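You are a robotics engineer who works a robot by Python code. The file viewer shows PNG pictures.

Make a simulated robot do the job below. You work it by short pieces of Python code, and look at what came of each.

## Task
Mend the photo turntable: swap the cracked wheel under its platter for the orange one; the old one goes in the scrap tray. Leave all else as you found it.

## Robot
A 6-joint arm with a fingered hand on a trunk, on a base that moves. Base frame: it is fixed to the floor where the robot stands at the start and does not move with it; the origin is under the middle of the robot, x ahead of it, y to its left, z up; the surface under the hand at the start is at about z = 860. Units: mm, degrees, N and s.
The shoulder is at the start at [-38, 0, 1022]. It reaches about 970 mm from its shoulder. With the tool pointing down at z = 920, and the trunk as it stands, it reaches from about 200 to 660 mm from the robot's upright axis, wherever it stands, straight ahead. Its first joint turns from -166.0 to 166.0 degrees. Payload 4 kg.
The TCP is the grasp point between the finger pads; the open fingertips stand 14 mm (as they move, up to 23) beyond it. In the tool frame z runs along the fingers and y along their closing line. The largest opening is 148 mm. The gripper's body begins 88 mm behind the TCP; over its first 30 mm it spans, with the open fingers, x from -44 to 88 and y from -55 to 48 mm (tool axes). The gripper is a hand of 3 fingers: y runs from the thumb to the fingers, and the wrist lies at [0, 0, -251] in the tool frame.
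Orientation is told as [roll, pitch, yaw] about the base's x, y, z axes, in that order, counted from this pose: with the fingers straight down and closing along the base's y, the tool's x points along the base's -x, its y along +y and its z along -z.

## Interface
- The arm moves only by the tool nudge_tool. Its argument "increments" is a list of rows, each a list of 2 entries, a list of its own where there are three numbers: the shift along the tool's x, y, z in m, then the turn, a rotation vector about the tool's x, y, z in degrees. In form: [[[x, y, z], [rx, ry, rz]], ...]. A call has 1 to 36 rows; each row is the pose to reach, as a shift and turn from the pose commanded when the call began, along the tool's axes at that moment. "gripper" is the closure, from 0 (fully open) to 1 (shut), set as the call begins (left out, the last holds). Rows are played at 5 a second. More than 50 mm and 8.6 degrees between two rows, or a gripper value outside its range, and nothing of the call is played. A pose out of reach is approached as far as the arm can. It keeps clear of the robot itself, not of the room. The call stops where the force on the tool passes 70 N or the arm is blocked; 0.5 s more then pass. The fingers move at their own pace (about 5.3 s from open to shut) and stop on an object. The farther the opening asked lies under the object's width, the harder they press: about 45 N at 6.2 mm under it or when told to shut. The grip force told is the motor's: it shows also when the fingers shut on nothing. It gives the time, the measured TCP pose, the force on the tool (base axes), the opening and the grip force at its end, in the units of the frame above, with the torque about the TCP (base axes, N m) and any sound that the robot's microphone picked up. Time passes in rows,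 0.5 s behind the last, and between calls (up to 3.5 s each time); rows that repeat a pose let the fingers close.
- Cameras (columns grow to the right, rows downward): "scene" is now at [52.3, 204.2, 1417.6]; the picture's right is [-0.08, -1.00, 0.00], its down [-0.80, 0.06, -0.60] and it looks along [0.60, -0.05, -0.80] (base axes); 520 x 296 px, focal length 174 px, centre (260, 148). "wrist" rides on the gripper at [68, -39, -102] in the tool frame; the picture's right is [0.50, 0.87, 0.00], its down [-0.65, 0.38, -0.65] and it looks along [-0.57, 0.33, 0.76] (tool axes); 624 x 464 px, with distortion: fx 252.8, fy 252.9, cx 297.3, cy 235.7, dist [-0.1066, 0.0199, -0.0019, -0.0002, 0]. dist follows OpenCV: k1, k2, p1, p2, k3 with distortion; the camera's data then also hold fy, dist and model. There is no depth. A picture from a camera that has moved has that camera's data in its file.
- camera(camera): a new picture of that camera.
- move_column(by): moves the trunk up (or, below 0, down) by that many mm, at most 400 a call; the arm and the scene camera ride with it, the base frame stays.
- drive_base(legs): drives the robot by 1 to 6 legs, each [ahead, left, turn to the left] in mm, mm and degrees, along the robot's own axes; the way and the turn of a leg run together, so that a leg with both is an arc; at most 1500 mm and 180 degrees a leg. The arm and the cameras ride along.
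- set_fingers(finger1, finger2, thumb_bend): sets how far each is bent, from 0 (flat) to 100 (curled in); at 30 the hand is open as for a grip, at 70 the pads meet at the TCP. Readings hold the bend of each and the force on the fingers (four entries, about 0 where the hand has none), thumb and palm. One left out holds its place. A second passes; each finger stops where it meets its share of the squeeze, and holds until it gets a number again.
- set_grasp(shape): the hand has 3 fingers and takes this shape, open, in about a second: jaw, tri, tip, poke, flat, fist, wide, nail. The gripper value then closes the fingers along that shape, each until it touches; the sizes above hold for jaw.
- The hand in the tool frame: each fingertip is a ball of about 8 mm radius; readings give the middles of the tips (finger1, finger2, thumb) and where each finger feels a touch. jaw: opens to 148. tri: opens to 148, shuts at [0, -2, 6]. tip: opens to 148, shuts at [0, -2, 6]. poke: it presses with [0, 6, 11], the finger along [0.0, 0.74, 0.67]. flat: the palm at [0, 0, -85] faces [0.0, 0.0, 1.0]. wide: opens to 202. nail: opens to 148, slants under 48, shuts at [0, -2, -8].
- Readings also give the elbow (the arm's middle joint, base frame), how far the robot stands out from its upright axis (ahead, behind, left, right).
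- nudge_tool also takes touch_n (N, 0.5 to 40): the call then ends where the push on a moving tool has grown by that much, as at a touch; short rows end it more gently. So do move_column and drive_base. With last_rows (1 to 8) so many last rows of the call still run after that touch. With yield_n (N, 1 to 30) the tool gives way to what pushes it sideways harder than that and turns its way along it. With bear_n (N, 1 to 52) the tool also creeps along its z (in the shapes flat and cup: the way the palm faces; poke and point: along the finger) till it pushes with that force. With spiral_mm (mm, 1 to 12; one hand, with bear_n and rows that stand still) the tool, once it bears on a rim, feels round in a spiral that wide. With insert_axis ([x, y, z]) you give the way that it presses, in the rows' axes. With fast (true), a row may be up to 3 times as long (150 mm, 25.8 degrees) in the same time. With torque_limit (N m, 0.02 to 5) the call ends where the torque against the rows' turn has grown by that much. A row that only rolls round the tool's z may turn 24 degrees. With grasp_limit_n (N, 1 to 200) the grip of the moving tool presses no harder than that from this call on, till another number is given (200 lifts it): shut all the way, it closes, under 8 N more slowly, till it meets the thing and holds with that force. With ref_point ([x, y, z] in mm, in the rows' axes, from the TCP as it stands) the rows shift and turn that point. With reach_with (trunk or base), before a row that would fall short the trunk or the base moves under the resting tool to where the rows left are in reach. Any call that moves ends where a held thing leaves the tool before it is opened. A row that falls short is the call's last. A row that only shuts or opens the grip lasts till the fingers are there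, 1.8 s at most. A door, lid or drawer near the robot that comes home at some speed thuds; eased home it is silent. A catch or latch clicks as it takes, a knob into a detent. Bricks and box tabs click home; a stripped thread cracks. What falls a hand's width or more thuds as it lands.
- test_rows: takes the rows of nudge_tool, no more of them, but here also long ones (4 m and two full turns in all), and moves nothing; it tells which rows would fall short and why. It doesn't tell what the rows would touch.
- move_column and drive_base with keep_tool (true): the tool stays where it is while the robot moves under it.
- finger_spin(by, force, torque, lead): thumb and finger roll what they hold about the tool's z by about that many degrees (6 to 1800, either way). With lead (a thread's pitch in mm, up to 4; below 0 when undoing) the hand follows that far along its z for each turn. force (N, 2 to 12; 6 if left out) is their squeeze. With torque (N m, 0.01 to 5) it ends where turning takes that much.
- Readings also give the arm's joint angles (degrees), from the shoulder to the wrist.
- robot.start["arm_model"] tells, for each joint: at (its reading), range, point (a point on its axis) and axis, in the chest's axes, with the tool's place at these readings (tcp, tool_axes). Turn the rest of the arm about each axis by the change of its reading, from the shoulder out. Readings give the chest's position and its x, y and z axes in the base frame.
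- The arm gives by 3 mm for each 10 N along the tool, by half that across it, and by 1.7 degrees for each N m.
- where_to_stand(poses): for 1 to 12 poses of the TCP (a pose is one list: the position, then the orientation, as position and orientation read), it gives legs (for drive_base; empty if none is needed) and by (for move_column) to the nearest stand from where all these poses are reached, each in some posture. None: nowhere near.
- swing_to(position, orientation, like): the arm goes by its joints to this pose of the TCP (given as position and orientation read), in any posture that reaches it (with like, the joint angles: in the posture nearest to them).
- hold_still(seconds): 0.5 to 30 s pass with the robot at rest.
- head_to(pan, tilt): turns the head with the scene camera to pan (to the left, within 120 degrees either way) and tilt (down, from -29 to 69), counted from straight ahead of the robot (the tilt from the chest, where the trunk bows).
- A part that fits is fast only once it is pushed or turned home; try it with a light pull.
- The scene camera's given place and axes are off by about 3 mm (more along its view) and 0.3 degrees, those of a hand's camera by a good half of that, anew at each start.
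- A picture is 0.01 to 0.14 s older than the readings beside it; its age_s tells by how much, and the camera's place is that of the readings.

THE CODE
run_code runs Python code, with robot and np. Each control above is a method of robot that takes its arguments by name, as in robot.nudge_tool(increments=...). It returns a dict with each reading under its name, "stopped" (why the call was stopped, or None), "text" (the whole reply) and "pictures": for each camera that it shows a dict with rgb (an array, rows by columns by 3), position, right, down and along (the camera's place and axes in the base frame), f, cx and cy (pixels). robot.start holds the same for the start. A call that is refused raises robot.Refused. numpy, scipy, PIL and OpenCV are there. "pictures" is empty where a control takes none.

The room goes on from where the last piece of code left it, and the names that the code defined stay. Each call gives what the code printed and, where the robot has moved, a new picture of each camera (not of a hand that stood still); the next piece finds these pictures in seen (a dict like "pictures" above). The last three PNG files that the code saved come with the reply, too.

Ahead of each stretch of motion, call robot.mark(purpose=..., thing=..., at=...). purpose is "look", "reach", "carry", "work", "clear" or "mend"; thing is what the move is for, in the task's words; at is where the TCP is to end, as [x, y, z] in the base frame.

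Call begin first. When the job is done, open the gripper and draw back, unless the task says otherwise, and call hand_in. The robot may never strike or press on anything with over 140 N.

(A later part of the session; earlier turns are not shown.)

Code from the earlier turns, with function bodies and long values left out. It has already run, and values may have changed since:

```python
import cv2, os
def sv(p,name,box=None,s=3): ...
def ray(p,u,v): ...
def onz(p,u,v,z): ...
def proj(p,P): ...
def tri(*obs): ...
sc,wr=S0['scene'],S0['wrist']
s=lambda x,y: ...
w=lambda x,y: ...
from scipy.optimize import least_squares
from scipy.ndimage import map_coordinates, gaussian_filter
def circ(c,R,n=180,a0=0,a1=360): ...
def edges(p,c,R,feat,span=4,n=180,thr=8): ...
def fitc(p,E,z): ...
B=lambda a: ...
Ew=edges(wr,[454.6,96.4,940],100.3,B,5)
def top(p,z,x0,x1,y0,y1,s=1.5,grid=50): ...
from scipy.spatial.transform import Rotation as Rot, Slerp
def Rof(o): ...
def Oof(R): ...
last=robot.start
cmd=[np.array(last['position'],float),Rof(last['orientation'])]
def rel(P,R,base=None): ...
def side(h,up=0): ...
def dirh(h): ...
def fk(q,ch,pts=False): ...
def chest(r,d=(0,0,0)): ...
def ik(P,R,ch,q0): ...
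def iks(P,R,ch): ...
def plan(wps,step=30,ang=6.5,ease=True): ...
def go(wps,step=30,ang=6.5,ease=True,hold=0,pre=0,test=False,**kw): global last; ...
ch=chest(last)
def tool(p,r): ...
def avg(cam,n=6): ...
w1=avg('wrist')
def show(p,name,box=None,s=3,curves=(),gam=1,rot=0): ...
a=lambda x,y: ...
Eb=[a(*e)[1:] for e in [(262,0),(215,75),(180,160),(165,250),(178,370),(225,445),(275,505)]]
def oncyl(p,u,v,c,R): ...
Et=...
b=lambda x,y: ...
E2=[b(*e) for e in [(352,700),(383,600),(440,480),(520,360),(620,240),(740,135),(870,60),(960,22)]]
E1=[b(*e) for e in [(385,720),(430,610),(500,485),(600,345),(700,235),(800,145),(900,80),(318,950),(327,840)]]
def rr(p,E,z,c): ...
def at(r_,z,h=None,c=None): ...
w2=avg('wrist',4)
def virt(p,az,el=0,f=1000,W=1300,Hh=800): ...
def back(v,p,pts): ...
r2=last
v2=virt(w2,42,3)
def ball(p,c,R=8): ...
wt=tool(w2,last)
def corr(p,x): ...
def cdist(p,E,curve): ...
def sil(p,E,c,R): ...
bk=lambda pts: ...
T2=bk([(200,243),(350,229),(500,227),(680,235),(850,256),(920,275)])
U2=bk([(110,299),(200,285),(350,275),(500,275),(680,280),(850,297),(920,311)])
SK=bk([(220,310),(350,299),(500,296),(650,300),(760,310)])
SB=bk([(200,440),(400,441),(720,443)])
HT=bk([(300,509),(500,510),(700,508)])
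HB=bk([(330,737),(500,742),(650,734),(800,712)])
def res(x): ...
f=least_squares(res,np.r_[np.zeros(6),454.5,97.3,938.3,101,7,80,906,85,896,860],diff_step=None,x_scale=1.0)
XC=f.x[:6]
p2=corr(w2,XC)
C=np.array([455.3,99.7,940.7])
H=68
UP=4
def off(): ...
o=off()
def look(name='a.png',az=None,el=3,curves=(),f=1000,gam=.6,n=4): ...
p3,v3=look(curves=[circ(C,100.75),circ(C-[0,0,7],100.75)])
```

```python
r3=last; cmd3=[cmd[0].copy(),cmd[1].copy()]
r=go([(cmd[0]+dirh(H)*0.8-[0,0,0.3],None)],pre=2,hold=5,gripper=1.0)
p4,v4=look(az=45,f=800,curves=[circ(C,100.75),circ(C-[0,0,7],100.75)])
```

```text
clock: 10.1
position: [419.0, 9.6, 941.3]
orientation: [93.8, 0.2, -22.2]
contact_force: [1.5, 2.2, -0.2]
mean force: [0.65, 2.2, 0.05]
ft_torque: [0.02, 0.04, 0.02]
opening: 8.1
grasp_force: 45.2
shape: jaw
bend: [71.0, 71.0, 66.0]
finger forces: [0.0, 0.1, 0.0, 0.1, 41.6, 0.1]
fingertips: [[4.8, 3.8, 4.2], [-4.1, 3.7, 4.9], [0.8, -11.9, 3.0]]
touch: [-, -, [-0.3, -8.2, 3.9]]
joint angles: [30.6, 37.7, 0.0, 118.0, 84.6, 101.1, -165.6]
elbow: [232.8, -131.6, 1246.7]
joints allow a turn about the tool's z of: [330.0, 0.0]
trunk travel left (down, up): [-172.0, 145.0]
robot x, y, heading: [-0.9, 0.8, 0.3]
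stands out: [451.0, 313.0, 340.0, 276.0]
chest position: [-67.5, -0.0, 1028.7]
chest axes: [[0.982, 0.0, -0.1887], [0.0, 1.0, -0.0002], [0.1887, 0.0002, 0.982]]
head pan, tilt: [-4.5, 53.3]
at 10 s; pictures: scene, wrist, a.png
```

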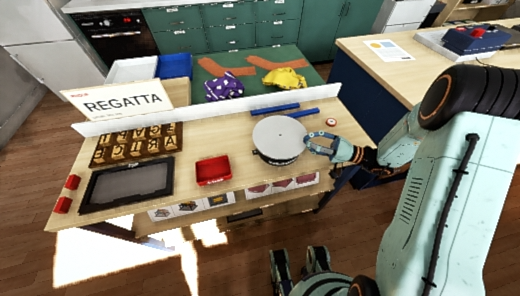

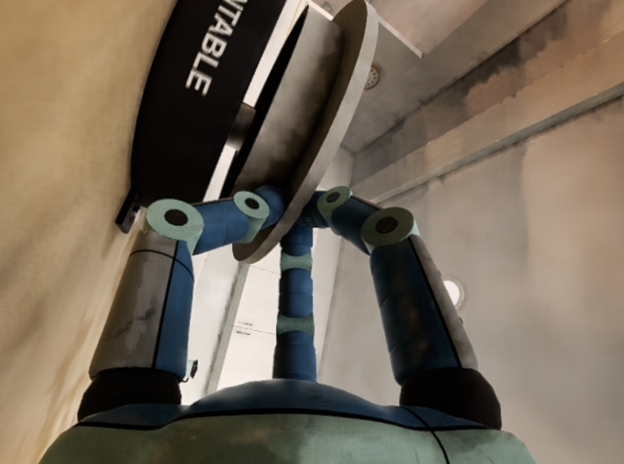

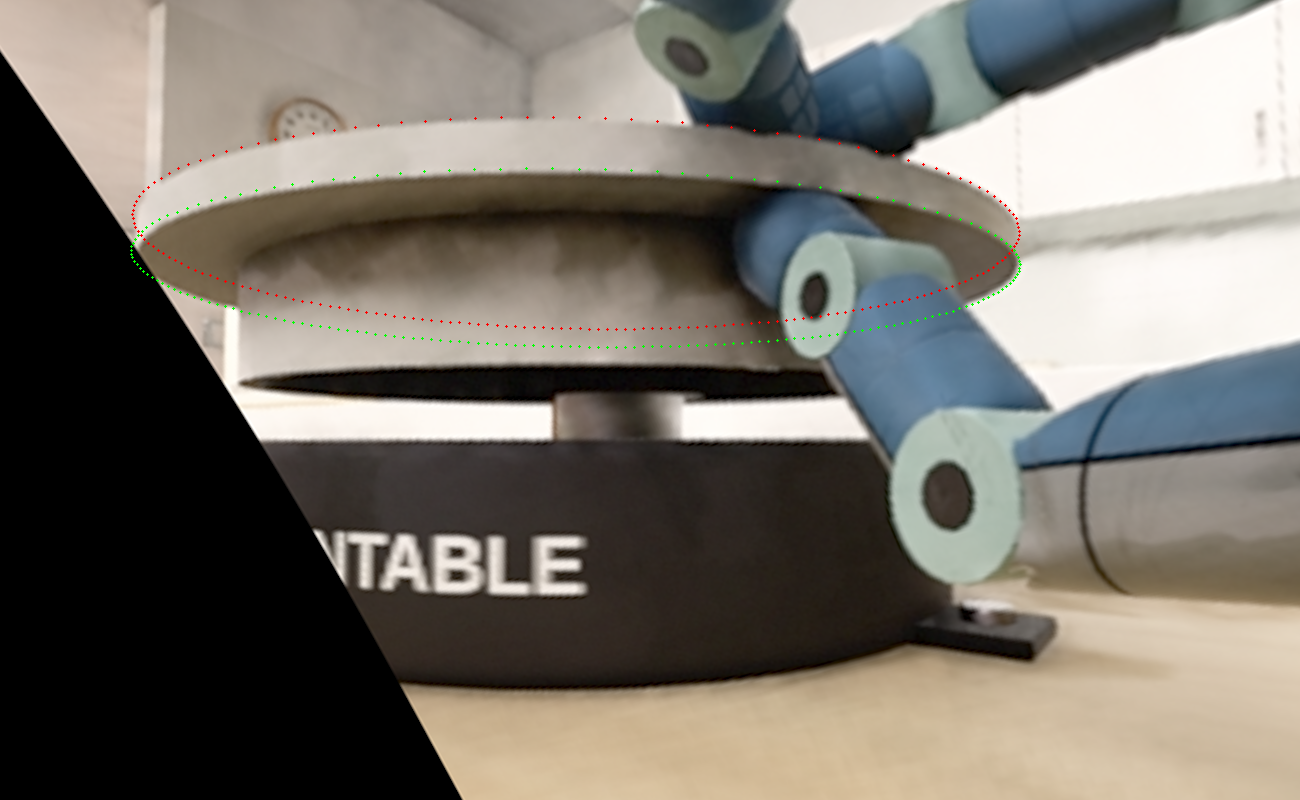

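```python
r4=last; cmd4=[cmd[0].copy(),cmd[1].copy()]
robot.mark(purpose='carry',thing='platter',at=list(cmd[0]+[0,0,55]))
r=go([(cmd[0]+[0,0,14],None)],step=2.5,hold=2,touch_n=15)
p5,v5=look(az=45,f=800,curves=[circ(C+[0,0,14],100.75),circ(C+[0,0,7],100.75),circ(C+[0,0,14-31.8],82.2)])
```

```text
clock: 11.9
position: [419.7, 11.0, 946.8]
orientation: [93.5, 0.0, -22.1]
contact_force: [0.5, 2.4, -5.2]
ft_torque: [-0.11, 0.07, 0.01]
opening: 8.6
grasp_force: 45.5
shape: jaw
bend: [71.0, 72.0, 66.0]
finger forces: [0.1, 0.1, 0.0, 0.0, 48.1, 0.0]
fingertips: [[5.8, 2.9, 4.9], [-3.8, 3.4, 5.6], [0.3, -12.7, 4.2]]
touch: [-, -, [-0.4, -9.0, 5.1]]
joint angles: [30.6, 36.6, 0.0, 118.4, 84.6, 100.8, -165.0]
elbow: [230.2, -126.6, 1253.4]
joints allow a turn about the tool's z of: [330.0, 0.0]
trunk travel left (down, up): [-172.0, 145.0]
robot x, y, heading: [-0.9, 0.8, 0.3]
stands out: [451.0, 313.0, 341.0, 275.0]
chest position: [-67.3, 0.1, 1028.8]
chest axes: [[0.982, -0.0001, -0.1889], [0.0, 1.0, -0.0003], [0.1889, 0.0003, 0.982]]
head pan, tilt: [-4.5, 53.3]
stopped in row 6: the force on the tool changed by as much as was asked; the commanded pose now lies on the row's line, as far along as the tool got
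at 12 s; pictures: scene, wrist, a.png
```

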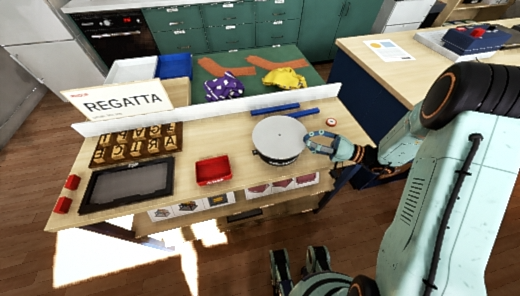

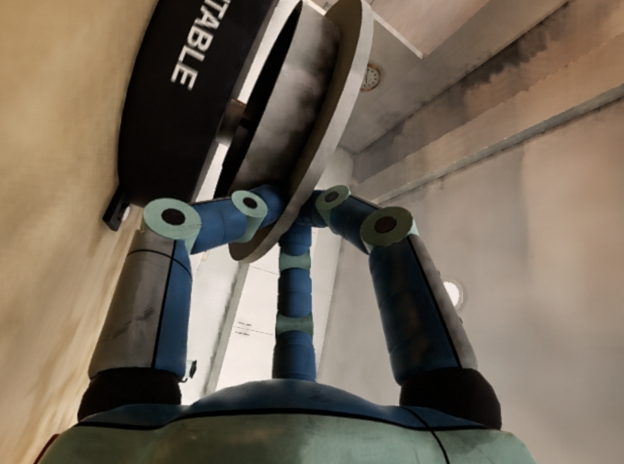

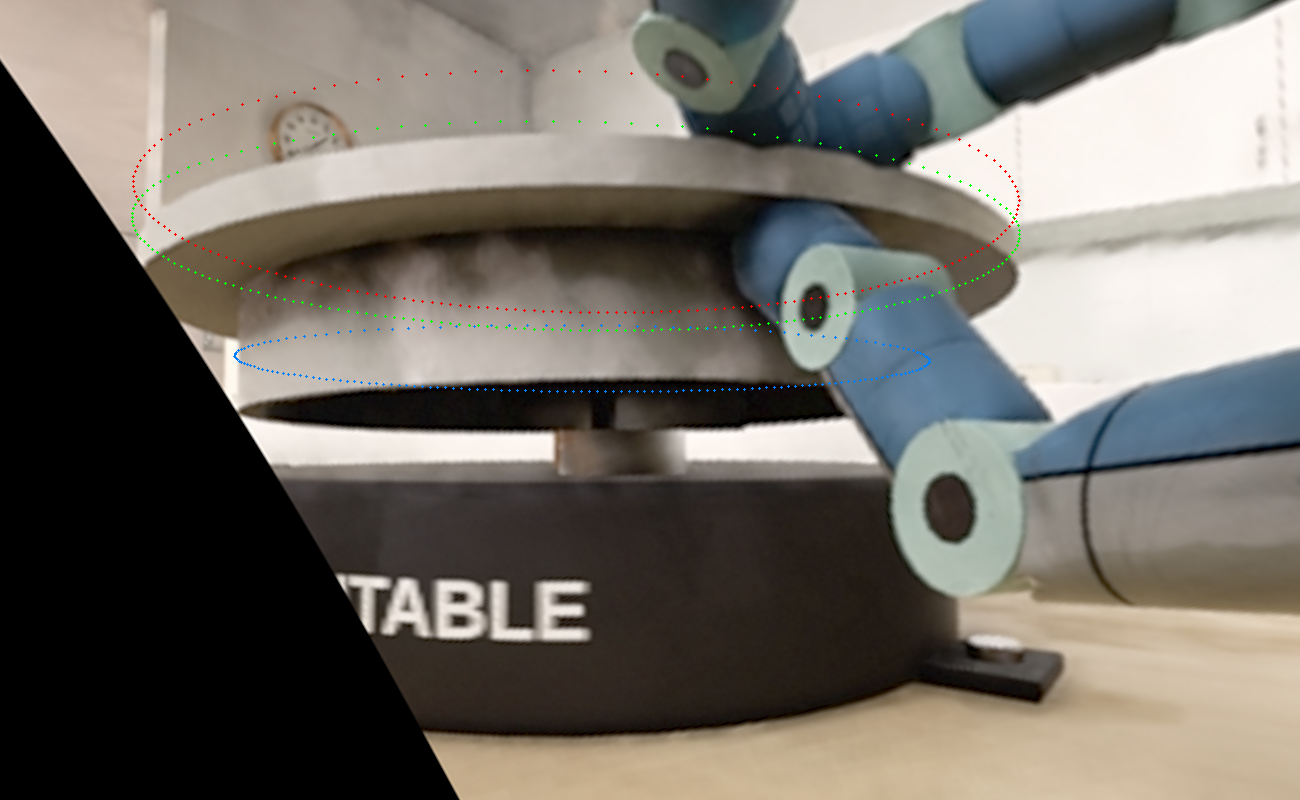

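```python
cmd[:]=[np.r_[cmd4[0][:2],949.5],cmd4[1].copy()]
def pframe(x,h):
    # x: centre(3), pitch-up, roll about heading h
    M=np.stack([dirh(h),dirh(h+90),[0,0,1]],1)
    return np.array(x[:3]),M@Rot.from_euler('yx',[-x[3],x[4]],degrees=True).as_matrix()
def parc(x,h,R,dz,angs):
    c,M=pframe(x,h);a=np.radians(angs);return c+np.stack([R*np.cos(a),R*np.sin(a),np.full(len(a),dz)],1)@M.T
# (R,dz,angles,sign of brightness step going down)
ARCS=[(100.75,-7,np.r_[np.arange(100,168,3),np.arange(200,216,3)],-1),(82.2,-31.8,np.arange(96,172,3),-1),(82.2,-31.8,np.arange(-20,85,5),1),(100.75,-7,np.r_[np.arange(226,250,4),np.arange(66,90,4)],1)]
def pfit(p,x0,h,spans=(6,3,2),arcs=None):
    F=np.asarray(p['rgb']).mean(2)**.7;x=np.array(x0,float)
    for sp in spans:
        obs=[]
        for R,dz,an,sg in arcs or ARCS:
            P=proj(p,parc(x,h,R,dz,an));T=proj(p,parc(x,h,R,dz,an+.5))-P;Dn=proj(p,parc(x,h,R,dz-1,an))-P
            N=np.stack([T[:,1],-T[:,0]],1);N/=np.linalg.norm(N,axis=1)[:,None];N*=np.sign((N*Dn).sum(1))[:,None];t=np.arange(-sp,sp+.01,.1)
            for a_,u,n in zip(an,P,N):
                xy=u+t[:,None]*n
                if xy.min()<0: continue
                g=sg*np.gradient(gaussian_filter(map_coordinates(F,[xy[:,1],xy[:,0]],order=1),5),t);i=g.argmax()
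                if g[i]>1.5 and 2<i<len(t)-3: obs.append((R,dz,a_,xy[i],n))
        fn=lambda y:np.array([(proj(p,parc(y,h,R,dz,np.array([a_])))[0]-u)@n for R,dz,a_,u,n in obs])
        s=least_squares(fn,x,loss='cauchy',f_scale=.4);x=s.x
    print('platter',x,len(obs),round(np.median(abs(s.fun)),2));return x
def pcurves(x,h): 
    A=np.arange(0,360,2.);return [parc(x,h,100.75,0,A),parc(x,h,100.75,-7,A),parc(x,h,82.2,-31.8,A)]
x3=pfit(p3,[*C,0,0],H);x4=pfit(p4,[*C,0,0],H);x5=pfit(p5,[*(C+[0,0,1]),-2.5,0],H)
show(v5,'a.png',None,1,pcurves(x5,H),gam=.45)
```

```text
platter [456.98 100.82 941.6    0.4   -0.19] 84 0.13
platter [456.89 100.79 941.89   0.52  -0.26] 83 0.1
platter [457.48 101.29 943.29  -2.31  -0.33] 82 0.1
at 12 s; pictures: a.png
```

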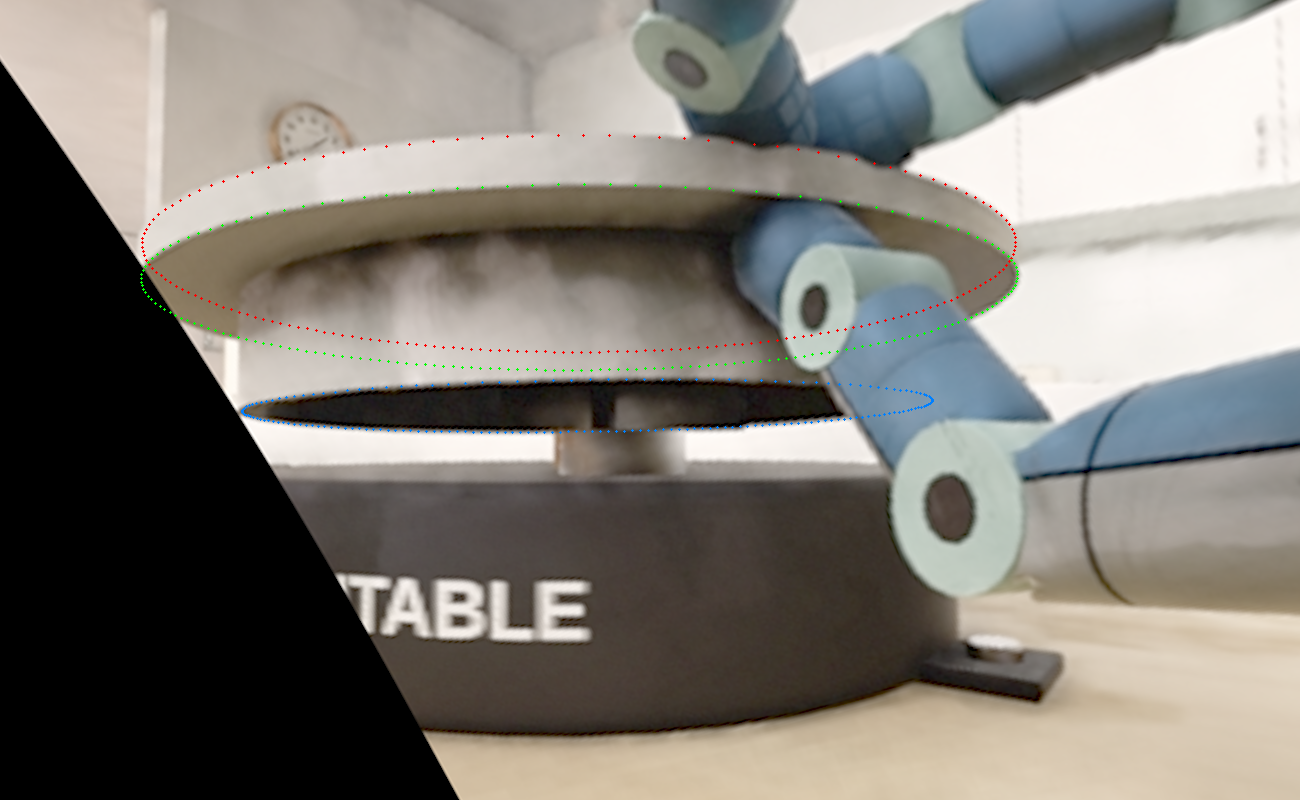

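```python
GP=np.array([0,-4,5.])
def pitched(up,d=(0,0,0),h=None):
    R=side(H if h is None else h,up); return (cmd[0]+cmd[1]@GP-R@GP+d,R)
UP=8.5
r=go([pitched(UP)],step=2.5,ang=1,hold=3)
p6,v6=look(az=45,f=800)
x6=pfit(p6,x5+[0,0,2,1.2,0],H); show(v6,'a.png',None,1,pcurves(x6,H),gam=.45)
```

```text
clock: 13.8
position: [420.5, 11.6, 946.2]
orientation: [98.1, -0.2, -21.9]
contact_force: [1.4, 4.7, -5.0]
mean force: [1.45, 4.29, -5.19]
ft_torque: [-0.25, 0.11, 0.05]
opening: 9.1
grasp_force: 45.5
shape: jaw
bend: [71.0, 71.0, 66.0]
finger forces: [0.0, 0.0, 0.0, 0.0, 53.1, 0.1]
fingertips: [[5.8, 2.9, 4.9], [-3.8, 3.4, 5.6], [0.3, -12.7, 4.2]]
touch: [-, -, [0.9, -9.0, 5.6]]
joint angles: [30.1, 39.7, 0.0, 117.3, 85.6, 105.0, -166.9]
elbow: [238.7, -133.5, 1236.4]
joints allow a turn about the tool's z of: [340.0, 0.0]
trunk travel left (down, up): [-172.0, 145.0]
robot x, y, heading: [-0.9, 0.8, 0.3]
stands out: [451.0, 313.0, 341.0, 274.0]
chest position: [-67.2, 0.3, 1028.8]
chest axes: [[0.982, -0.0001, -0.189], [0.0, 1.0, -0.0005], [0.189, 0.0005, 0.982]]
head pan, tilt: [-4.5, 53.3]
platter [457.23 100.59 942.66  -2.11  -0.19] 69 0.2
at 14 s; pictures: scene, wrist, a.png
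```

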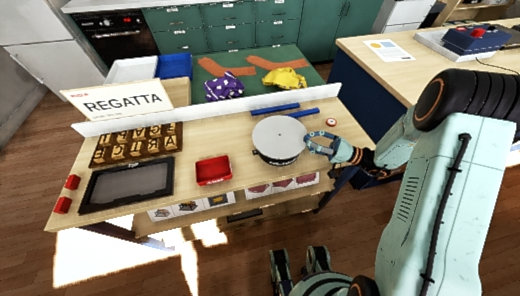

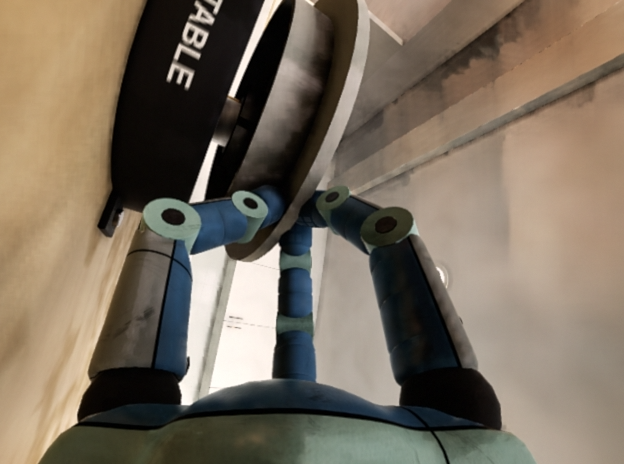

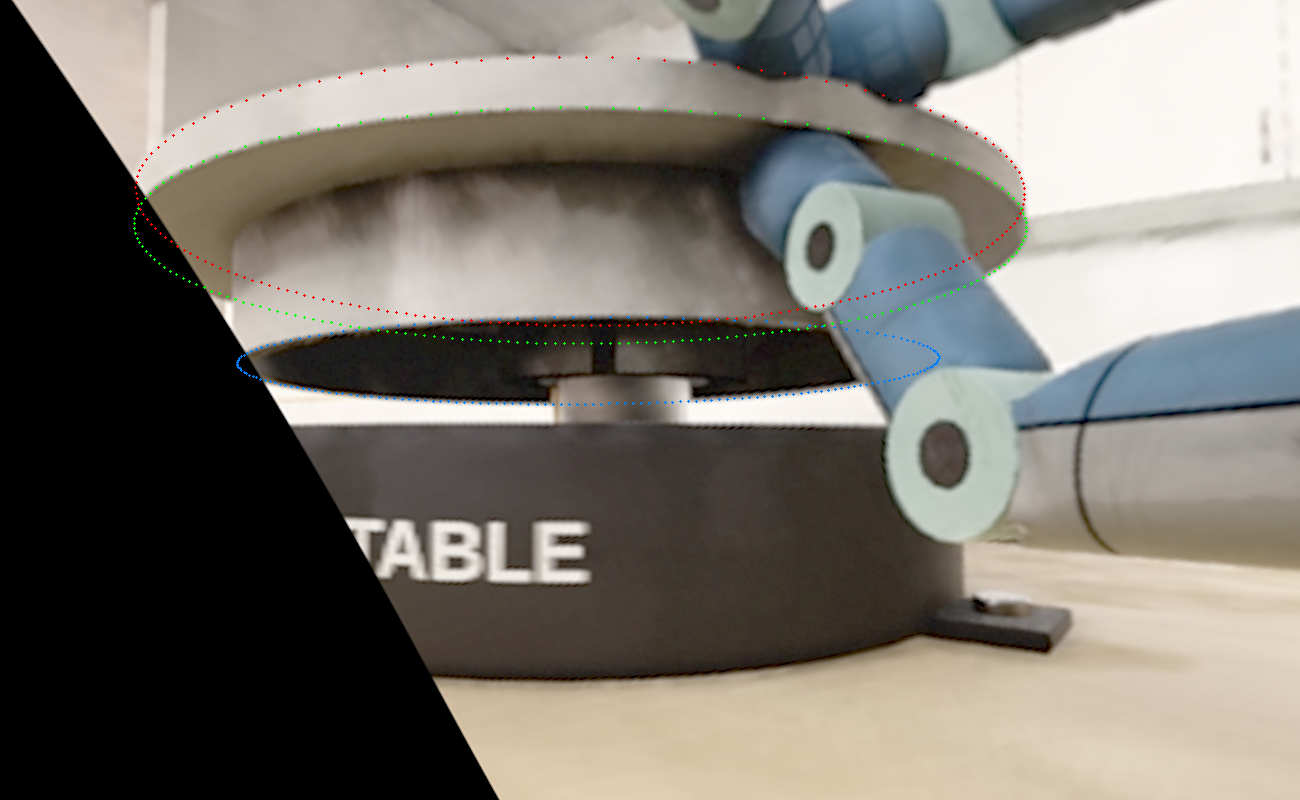

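```python
def ft(r=None,h=None):
    r=r or last;h=H if h is None else h
    F=np.array(r.get('mean force',r['contact_force']));T=np.array(r['ft_torque']);M=np.stack([dirh(h),dirh(h+90),[0,0,1]])
    print('F fwd,left,up',M@F,'T',M@T)
UP=11.5
r=go([pitched(UP,dirh(H)*1.4+[0,0,-2.5])],step=1,ang=1,hold=4);ft()
p7,v7=look(az=45,f=800)
x7=pfit(p7,x6+[0,0,0,1.5,0],H); show(v7,'a.png',None,1,pcurves(x7,H),gam=.45)
```

```text
clock: 15.7
position: [419.9, 11.0, 944.3]
orientation: [101.2, -0.2, -21.7]
contact_force: [0.4, -0.1, -2.6]
mean force: [0.18, 0.82, -2.78]
ft_torque: [-0.25, 0.1, 0.03]
opening: 9.7
grasp_force: 45.3
shape: jaw
bend: [71.0, 71.0, 66.0]
finger forces: [0.0, 0.0, 0.0, 0.0, 54.7, 0.0]
fingertips: [[4.8, 3.5, 3.7], [-4.8, 4.3, 5.5], [0.1, -12.1, 2.6]]
touch: [-, -, [0.9, -9.4, 4.5]]
joint angles: [29.6, 42.0, 0.0, 116.5, 86.2, 107.7, -168.4]
elbow: [244.6, -137.1, 1224.9]
joints allow a turn about the tool's z of: [340.0, 0.0]
trunk travel left (down, up): [-172.0, 145.0]
robot x, y, heading: [-0.9, 0.8, 0.3]
stands out: [450.0, 313.0, 340.0, 272.0]
chest position: [-67.4, -0.1, 1028.7]
chest axes: [[0.982, 0.0, -0.1887], [0.0, 1.0, -0.0001], [0.1887, 0.0001, 0.982]]
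head pan, tilt: [-4.5, 53.3]
F fwd,left,up [ 0.83  0.14 -2.78] T [-0.    0.27  0.03]
platter [458.1  100.6  942.8   -1.55  -0.79] 62 0.19
at 16 s; pictures: scene, wrist, a.png
```

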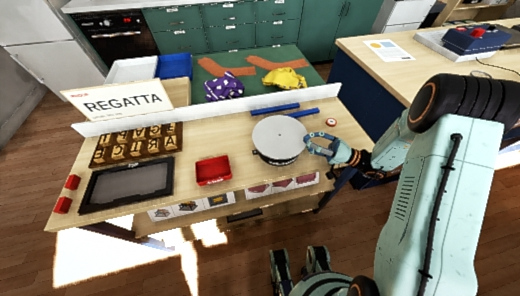

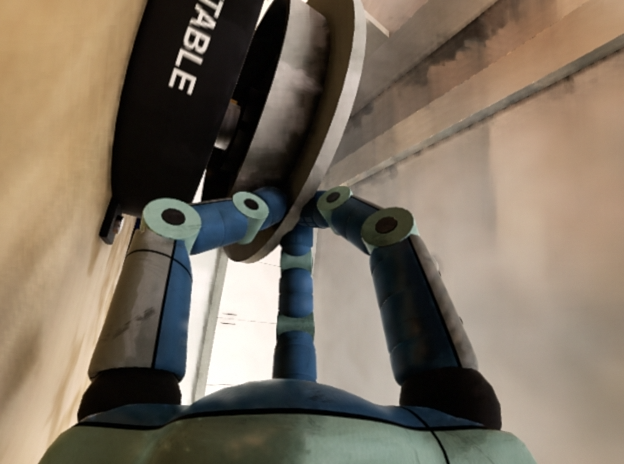

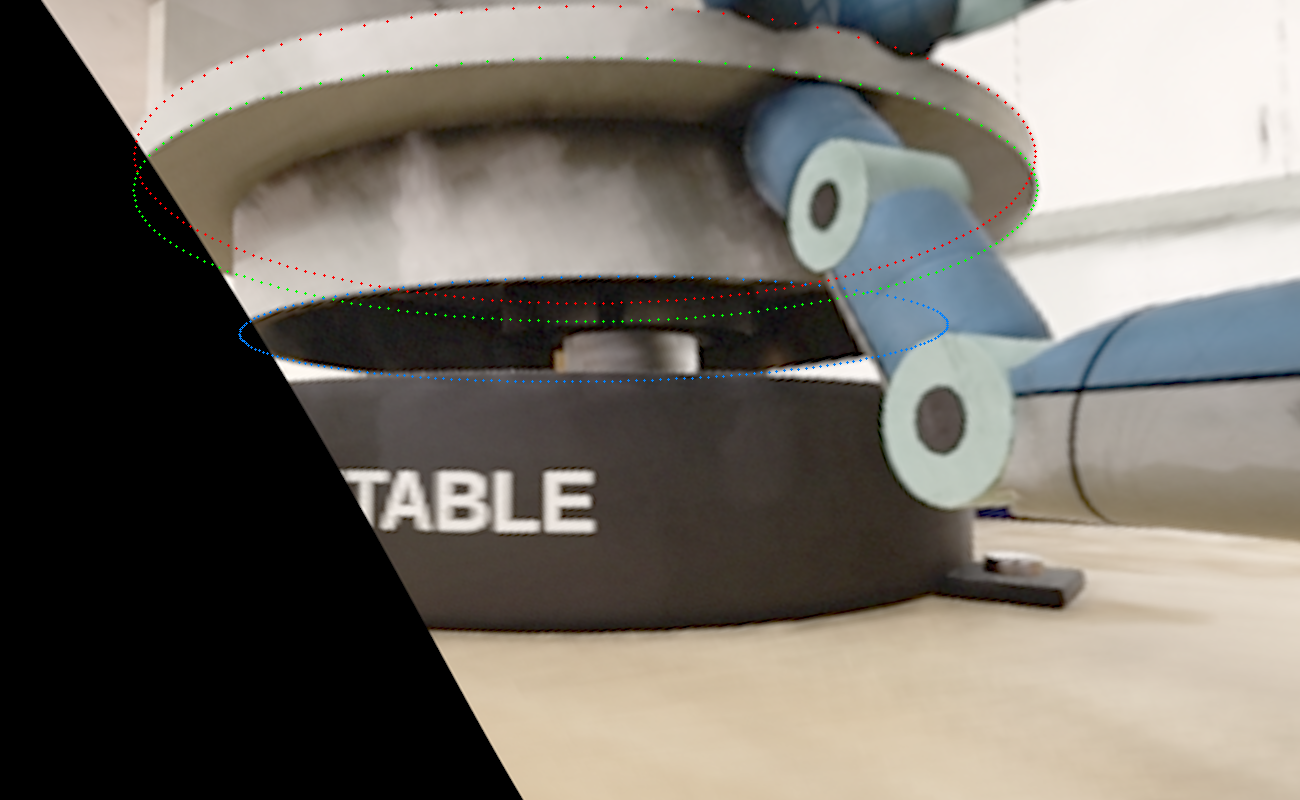

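```python
UP=14
r=go([pitched(UP,dirh(H)*0.3+[0,0,2.5])],step=1,ang=1,hold=5);ft()
p8,v8=look(az=45,el=8,f=800)
ARC2=[ARCS[0],ARCS[1],ARCS[3],(82.2,-31.8,np.arange(55,85,3),1)]
x8=pfit(p8,x7+[0,0,2,0,0],H,arcs=ARC2); pfit(p7,x7,H,arcs=ARC2); pfit(p4,x4,H,arcs=ARC2); show(v8,'a.png',None,1,pcurves(x8,H),gam=.45)
```

```text
clock: 17.8
position: [419.3, 11.3, 946.1]
orientation: [103.7, 0.0, -22.1]
contact_force: [0.6, 2.1, -5.5]
mean force: [-0.2, 1.51, -5.5]
ft_torque: [-0.24, 0.13, 0.03]
opening: 9.8
grasp_force: 45.4
shape: jaw
bend: [71.0, 71.0, 66.0]
finger forces: [0.0, 0.0, 0.0, 0.0, 59.6, 0.0]
fingertips: [[4.8, 3.5, 3.7], [-4.8, 4.3, 5.5], [0.1, -12.1, 2.6]]
touch: [-, -, [1.2, -8.8, 4.9]]
joint angles: [29.2, 43.2, 0.0, 116.3, 87.0, 109.9, -169.1]
elbow: [255.6, -137.6, 1216.0]
joints allow a turn about the tool's z of: [340.0, 0.0]
trunk travel left (down, up): [-172.0, 145.0]
robot x, y, heading: [-0.9, 0.8, 0.3]
stands out: [450.0, 313.0, 340.0, 271.0]
chest position: [-67.3, -0.1, 1028.7]
chest axes: [[0.982, 0.0, -0.1888], [0.0, 1.0, -0.0002], [0.1888, 0.0001, 0.982]]
head pan, tilt: [-4.5, 53.3]
F fwd,left,up [ 1.33  0.75 -5.5 ] T [0.03 0.27 0.03]
platter [457.9  101.54 943.65  -2.27  -0.62] 53 0.14
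platter [458.04 100.63 942.63  -1.65  -0.77] 58 0.18
platter [456.88 100.8  941.91   0.54  -0.27] 75 0.11
at 18 s; pictures: scene, wrist, a.png
```

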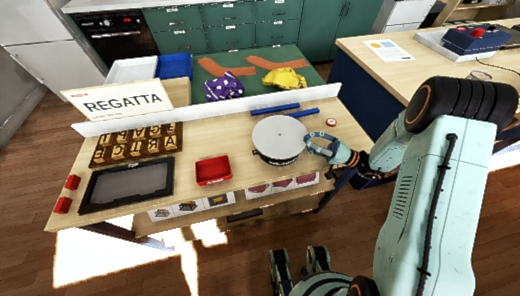

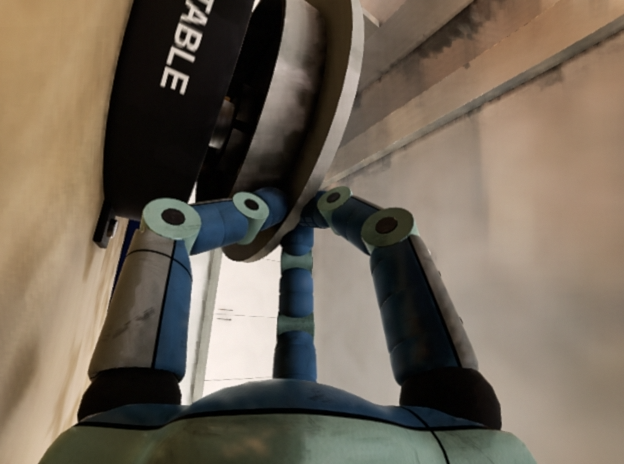

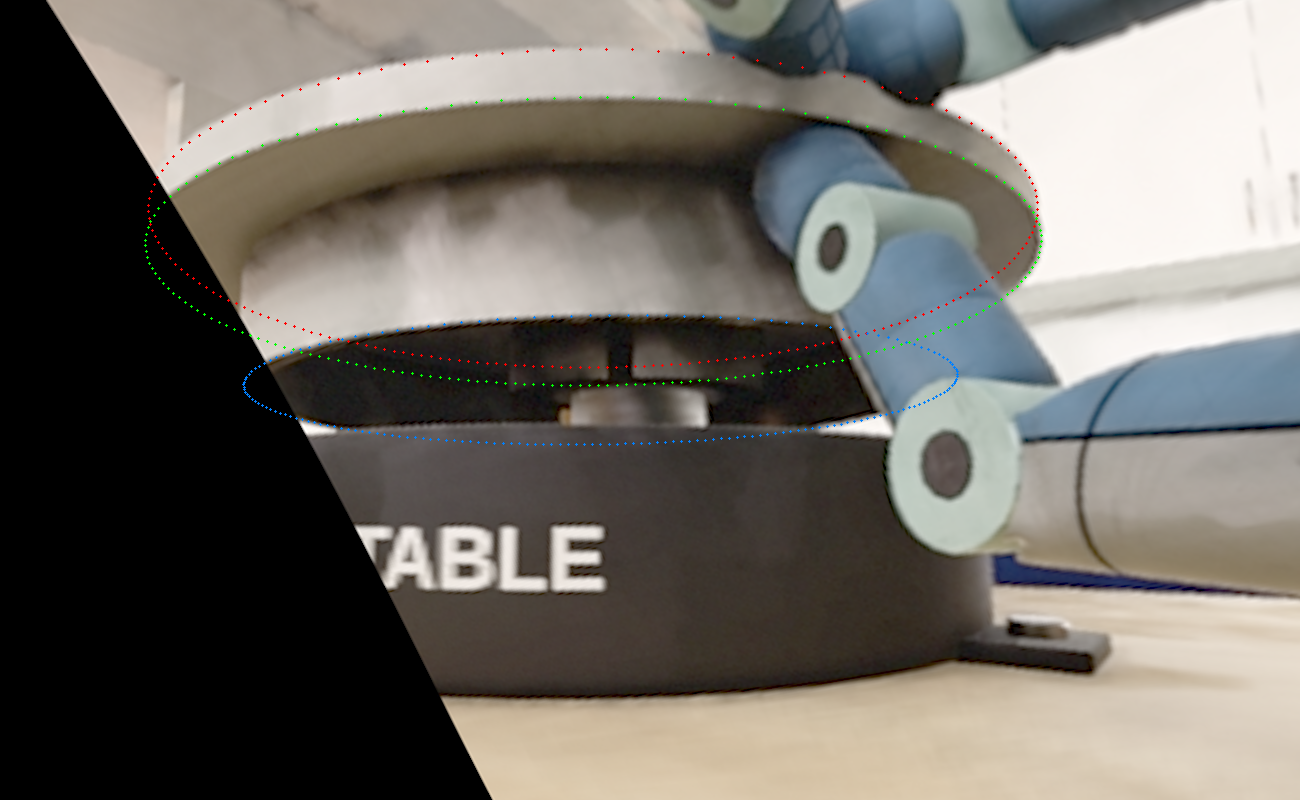

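```python
print(robot.camera(camera='wrist').keys())
def rest(n=3,s=.5):
    global last
    Fs=[];Ts=[]
    for i in range(n):
        last=robot.hold_still(seconds=s);Fs.append(last.get('mean force',last['contact_force']));Ts.append(last['ft_torque'])
    M=np.stack([dirh(H),dirh(H+90),[0,0,1]]);print(np.array(Fs)@M.T,'\n',(np.array(Ts)@M.T)*100)
rest(3);print(last['text'])
show(p4,'a.png',(200,150,400,290),6,gam=.5);show(p8,'b.png',(200,150,400,290),6,gam=.5)
s8=avg('scene');show(s8,'c.png',(240,105,400,195),8)
```

```text
dict_keys(['stopped', 'text', 'taken', 'pictures'])
[[ 1.29  0.55 -5.05]
 [ 1.11  0.54 -5.53]
 [ 1.02  0.28 -5.75]] 
 [[-1.4  27.48  6.  ]
 [ 3.42 31.58  7.  ]
 [-2.13 23.95  2.  ]]
clock: 19.3
position: [419.3, 11.3, 946.1]
orientation: [103.7, 0.0, -22.1]
contact_force: [-0.1, 1.1, -5.2]
mean force: [0.12, 1.05, -5.75]
ft_torque: [-0.23, 0.07, 0.02]
opening: 9.8
grasp_force: 45.2
shape: jaw
bend: [71.0, 71.0, 66.0]
finger forces: [0.0, 0.1, 0.1, 0.0, 59.3, 0.1]
fingertips: [[4.8, 3.5, 3.7], [-4.8, 4.3, 5.5], [0.1, -12.1, 2.6]]
touch: [-, -, [1.2, -8.8, 4.5]]
joint angles: [29.2, 43.2, 0.0, 116.3, 87.0, 109.9, -169.1]
elbow: [253.9, -137.7, 1217.5]
trunk travel left (down, up): [-172.0, 145.0]
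robot x, y, heading: [-0.9, 0.8, 0.3]
stands out: [450.0, 313.0, 340.0, 271.0]
chest position: [-67.3, -0.0, 1028.7]
chest axes: [[0.982, 0.0, -0.1889], [0.0, 1.0, -0.0002], [0.1889, 0.0002, 0.982]]
head pan, tilt: [-4.5, 53.3]
at 19 s; pictures: scene, wrist, a.png, b.png, c.png
```

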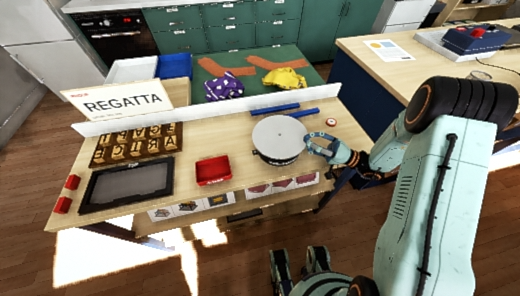

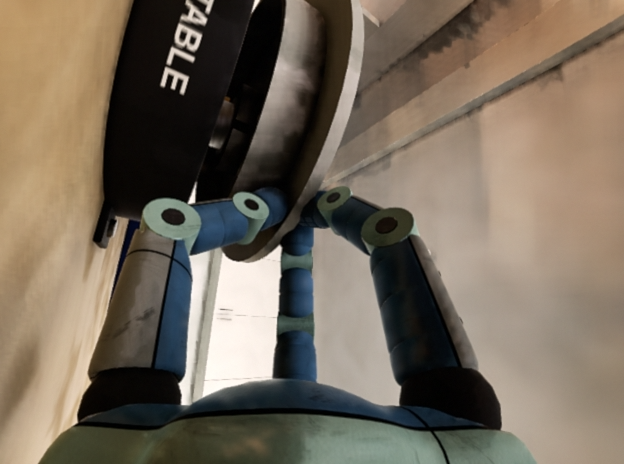

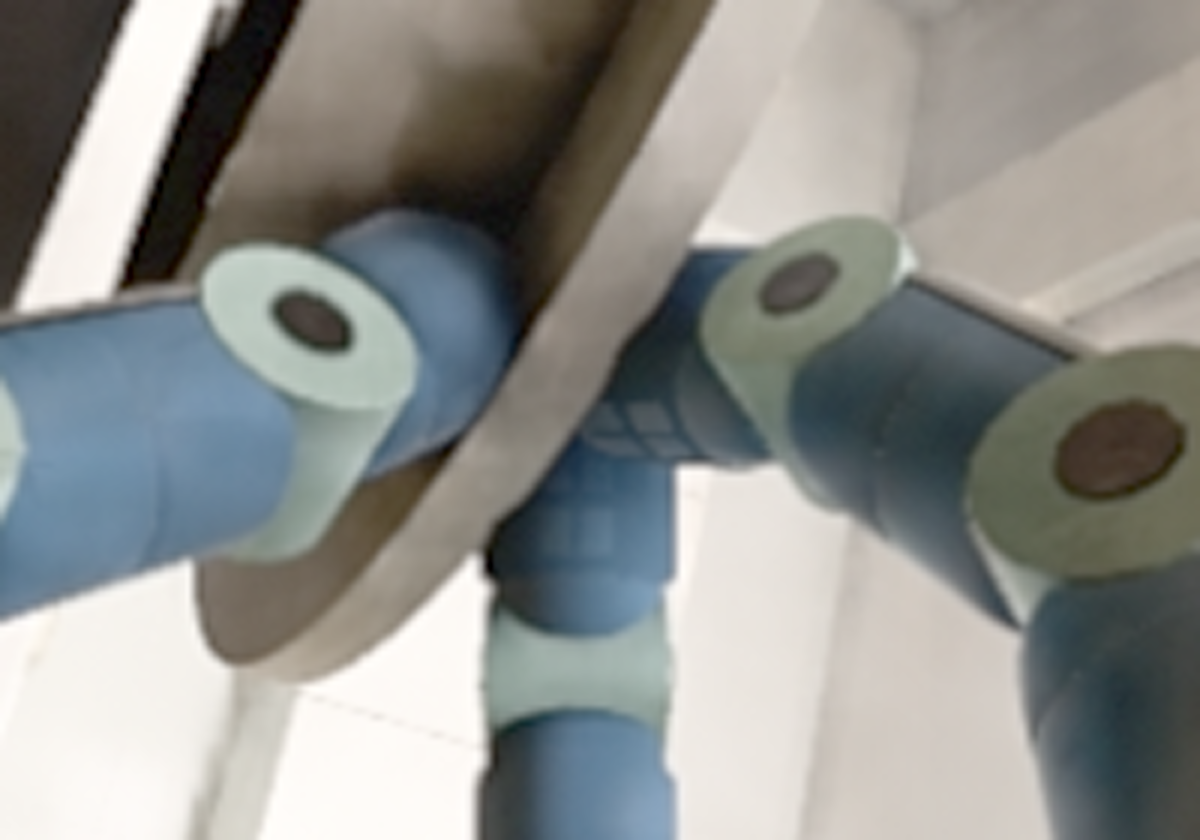

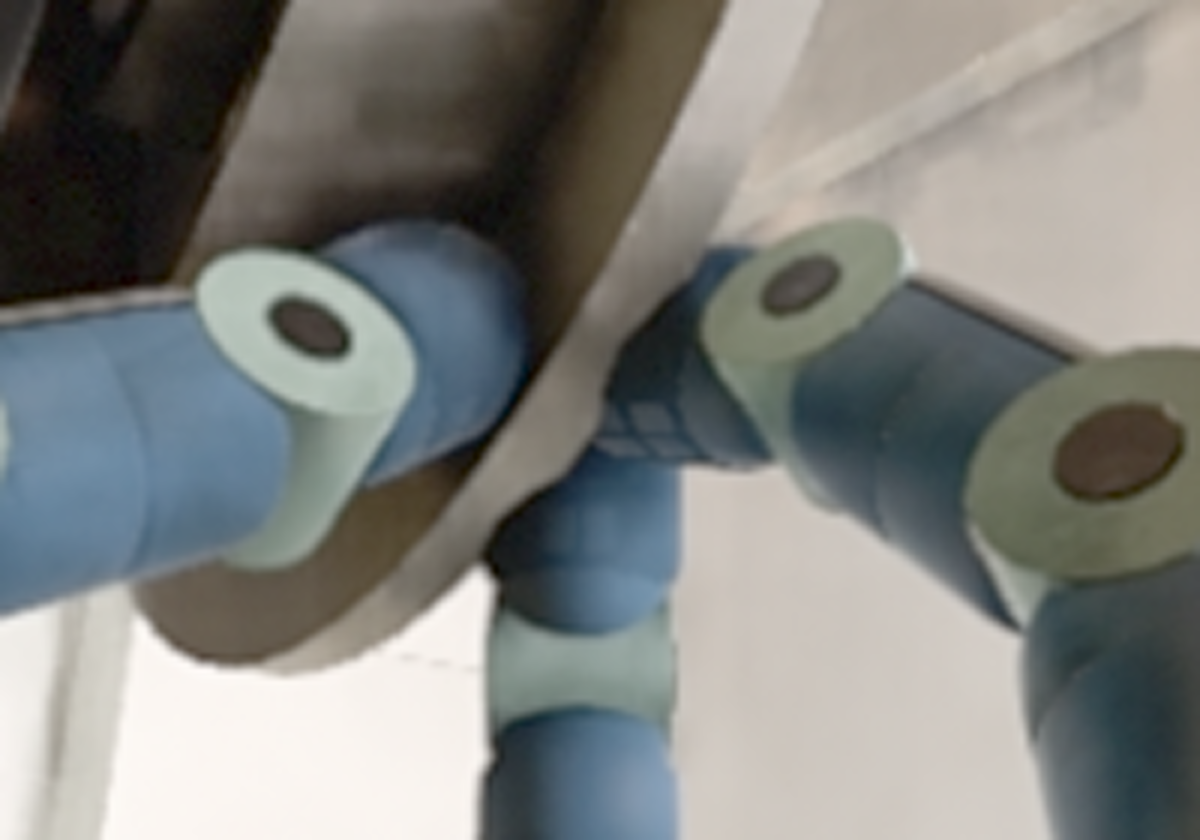

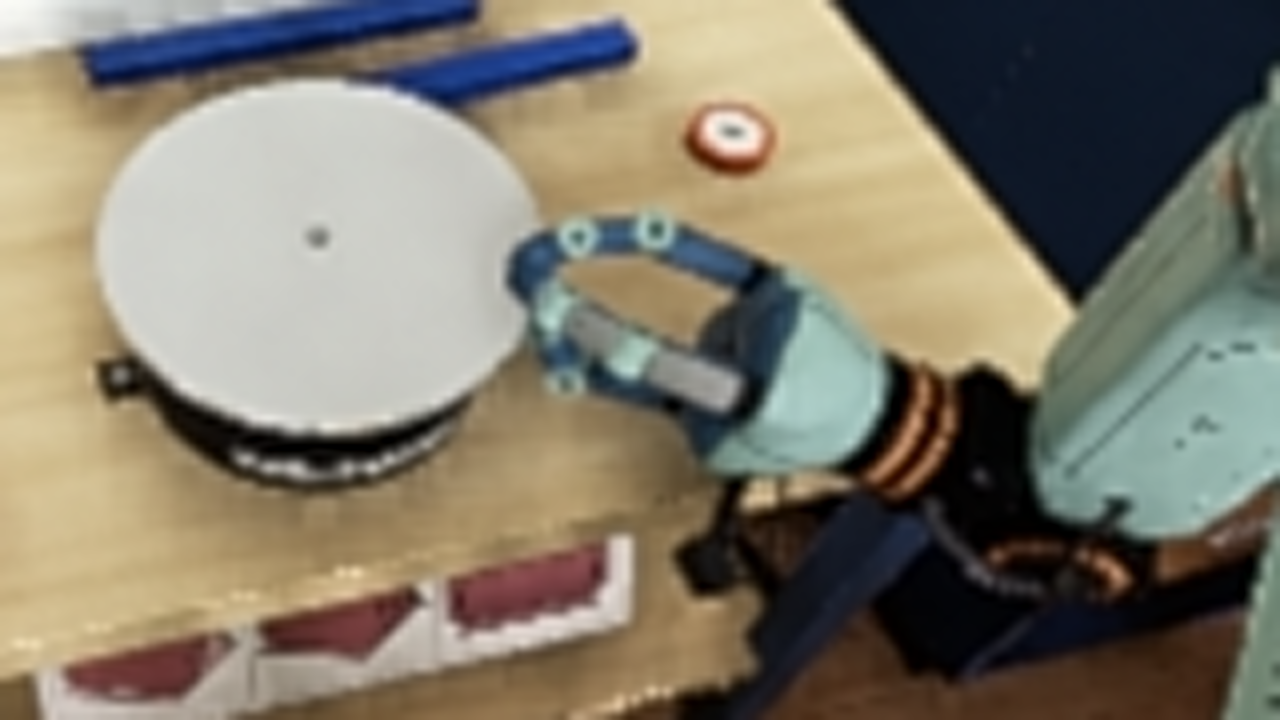

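```python
C=np.array([456.7,100.6,941.0]); SAG=np.array([-0.3,-0.7,-2.3])
for h,z in ((68,938),(68,1000)): print(h,*iks(at(80,z,h),side(h,-25),ch))
for h in (15,25,35,45):
    for up in (-25,-10): print('DN',h,up,*iks(at(80,890,h,np.array([412,-125,0.])),side(h,up),ch))
robot.mark(purpose='mend',thing='platter',at=list(at(80,938)))
UP=-25
r=go([(at(101,945)-SAG,side(H,6)),(at(96,943)-SAG,side(H,-11)),(at(86,939.5)-SAG,side(H,UP))],step=4,ang=4,pre=2,gripper=0.643);ft()
def tips(r=None,c=None):
    r=r or last;c=C if c is None else c
    T=np.array(r['fingertips'])@Rof(r['orientation']).T+r['position'];M=np.stack([-dirh(H),dirh(H+90),[0,0,1]]);X=(T-[c[0],c[1],0])@M.T;print('tips out,left,z',X.tolist() and X.round(1).tolist());return X
tips()
def rings(c): return [circ(c,100.75),circ(c-[0,0,7],100.75),circ(c-[0,0,31.8],82.2),circ([C[0],C[1],898.2],85.7)]
p9,v9=look(az=42,el=-8,f=800,curves=rings(C),gam=.5)
```

```text
68 [  27.   20.  121. -103.  -74.   30.] [  77.   74. -150.] 0.0
68 [  27.   13.  119. -106.  -77.   39.] [  74.   77. -141.] 0.0
DN 15 -25 [ 53.  20. 151. -69. -72.   6.] [ 111.   72. -174.] 0.0
DN 15 -10 [ 55.  35. 149. -69. -92.  -7.] [111.  92. 173.] 0.0
DN 25 -25 [ 56.  23. 142. -83. -73.  11.] [  97.   73. -169.] 0.0
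DN 25 -10 [ 57.  35. 140. -82. -89.  -0.] [ 98.  89. 180.] 0.0
DN 35 -25 [ 56.  26. 132. -95. -75.  16.] [  85.   75. -164.] 0.0
DN 35 -10 [ 58.  37. 130. -92. -89.   6.] [  88.   89. -174.] 0.0
DN 45 -25 [  56.   30.  122. -105.  -78.   20.] [  75.   78. -160.] 0.0
DN 45 -10 [  57.   40.  120. -101.  -92.   12.] [  79.   92. -168.] 0.0
clock: 24.2
position: [424.1, 20.3, 939.8]
orientation: [65.2, 0.1, -21.9]
contact_force: [0.7, 0.1, -0.3]
ft_torque: [0.02, 0.01, -0.02]
opening: 53.3
grasp_force: 0.1
shape: jaw
bend: [55.0, 56.0, 56.0]
finger forces: [0.1, 0.0, 0.0, 0.1, 0.1, 0.1]
fingertips: [[29.5, 16.9, 6.4], [-29.8, 17.1, 5.5], [0.7, -34.5, 6.1]]
joint angles: [27.5, 20.3, 0.0, 120.5, 75.7, 75.3, -149.8]
elbow: [168.5, -80.9, 1325.9]
joints allow a turn about the tool's z of: [320.0, -20.0]
trunk travel left (down, up): [-172.0, 145.0]
robot x, y, heading: [-0.9, 0.8, 0.3]
stands out: [478.0, 313.0, 340.0, 260.0]
chest position: [-67.6, -0.2, 1028.7]
chest axes: [[0.9821, 0.0, -0.1886], [0.0, 1.0, 0.0], [0.1886, 0.0, 0.9821]]
head pan, tilt: [-4.5, 53.3]
F fwd,left,up [ 0.35 -0.61 -0.3 ] T [ 0.02 -0.01 -0.02]
tips out,left,z [[73.8, 29.6, 952.5], [74.4, -29.7, 953.0], [95.6, 0.9, 905.9]]
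at 24 s; pictures: scene, wrist, a.png
```

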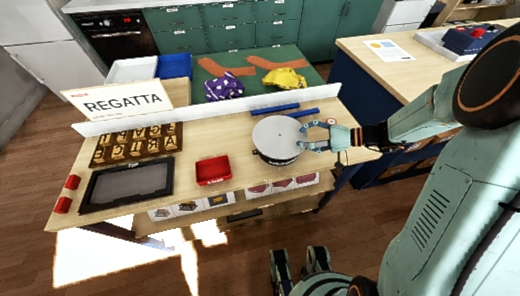

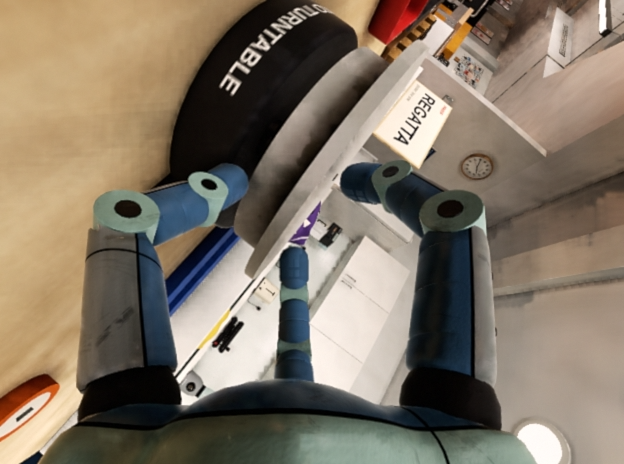

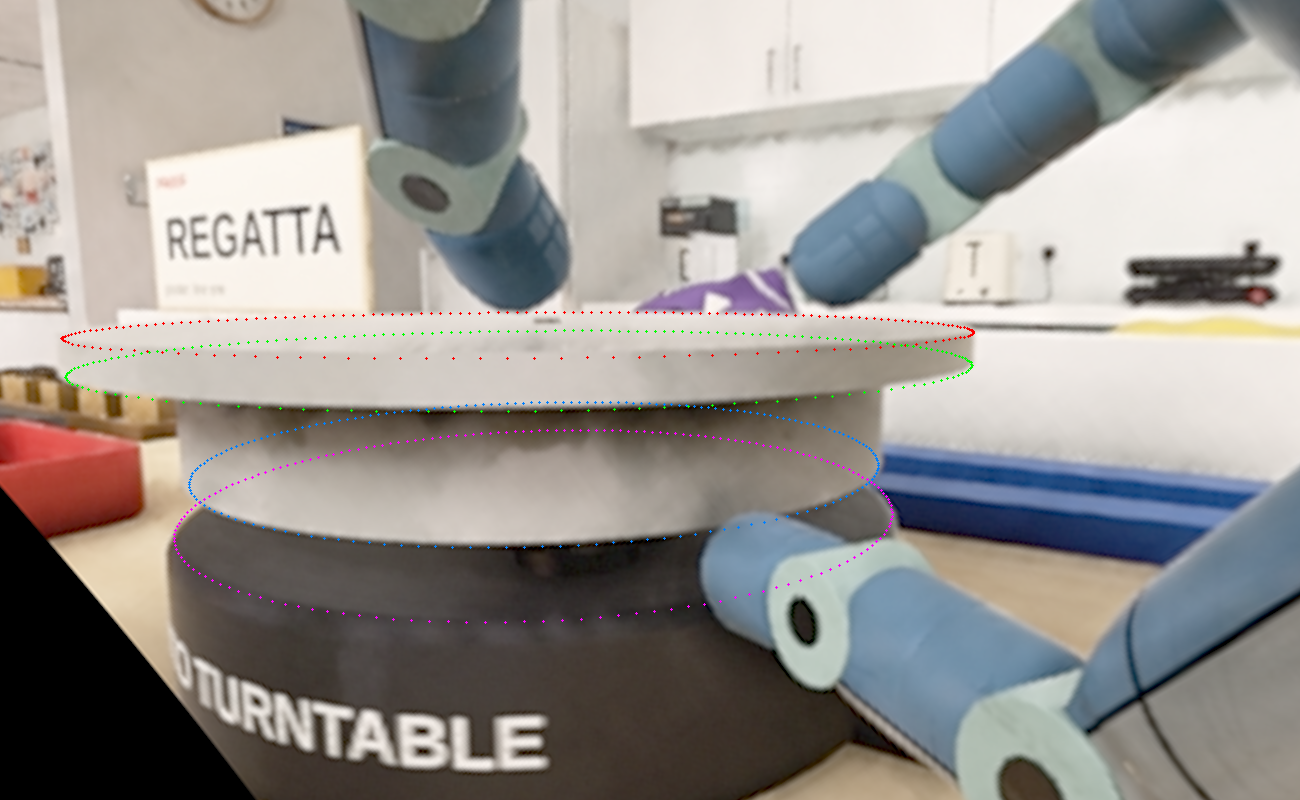

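```python
r9=last
robot.mark(purpose='reach',thing='platter',at=list(at(79,938)))
P=cmd[0].copy()
r=go([(P+dirh(H)*3+[0,0,-1.8],None),(P+dirh(H)*8+[0,0,-1.8],None)],step=2,hold=2,touch_n=12);ft();tips()
p10,v10=look(az=42,el=-8,f=800,curves=rings(C),gam=.5)
```

```text
clock: 25.9
position: [426.5, 28.5, 939.6]
orientation: [65.2, 0.1, -21.9]
contact_force: [-0.4, -0.7, -0.7]
mean force: [-0.01, -1.05, -0.02]
ft_torque: [-0.03, -0.01, -0.03]
opening: 53.2
grasp_force: 0.0
shape: jaw
bend: [55.0, 56.0, 56.0]
finger forces: [0.0, 0.1, 0.0, 0.0, 1.2, 0.1]
fingertips: [[29.5, 16.9, 6.4], [-29.8, 17.1, 5.5], [-0.8, -35.6, 5.8]]
touch: [-, -, [-0.1, -31.7, 10.5]]
joint angles: [26.3, 20.2, 0.0, 120.7, 76.6, 74.5, -149.8]
elbow: [170.7, -73.9, 1326.9]
joints allow a turn about the tool's z of: [320.0, -20.0]
trunk travel left (down, up): [-172.0, 145.0]
robot x, y, heading: [-0.9, 0.8, 0.3]
stands out: [481.0, 313.0, 340.0, 260.0]
chest position: [-67.6, -0.3, 1028.7]
chest axes: [[0.9821, 0.0, -0.1886], [0.0, 1.0, 0.0001], [0.1886, -0.0001, 0.9821]]
head pan, tilt: [-4.5, 53.3]
F fwd,left,up [-0.98 -0.38 -0.02] T [-0.02  0.02 -0.03]
tips out,left,z [[65.3, 30.5, 952.3], [65.9, -28.8, 952.8], [87.8, 0.2, 904.8]]
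at 26 s; pictures: scene, wrist, a.png
```

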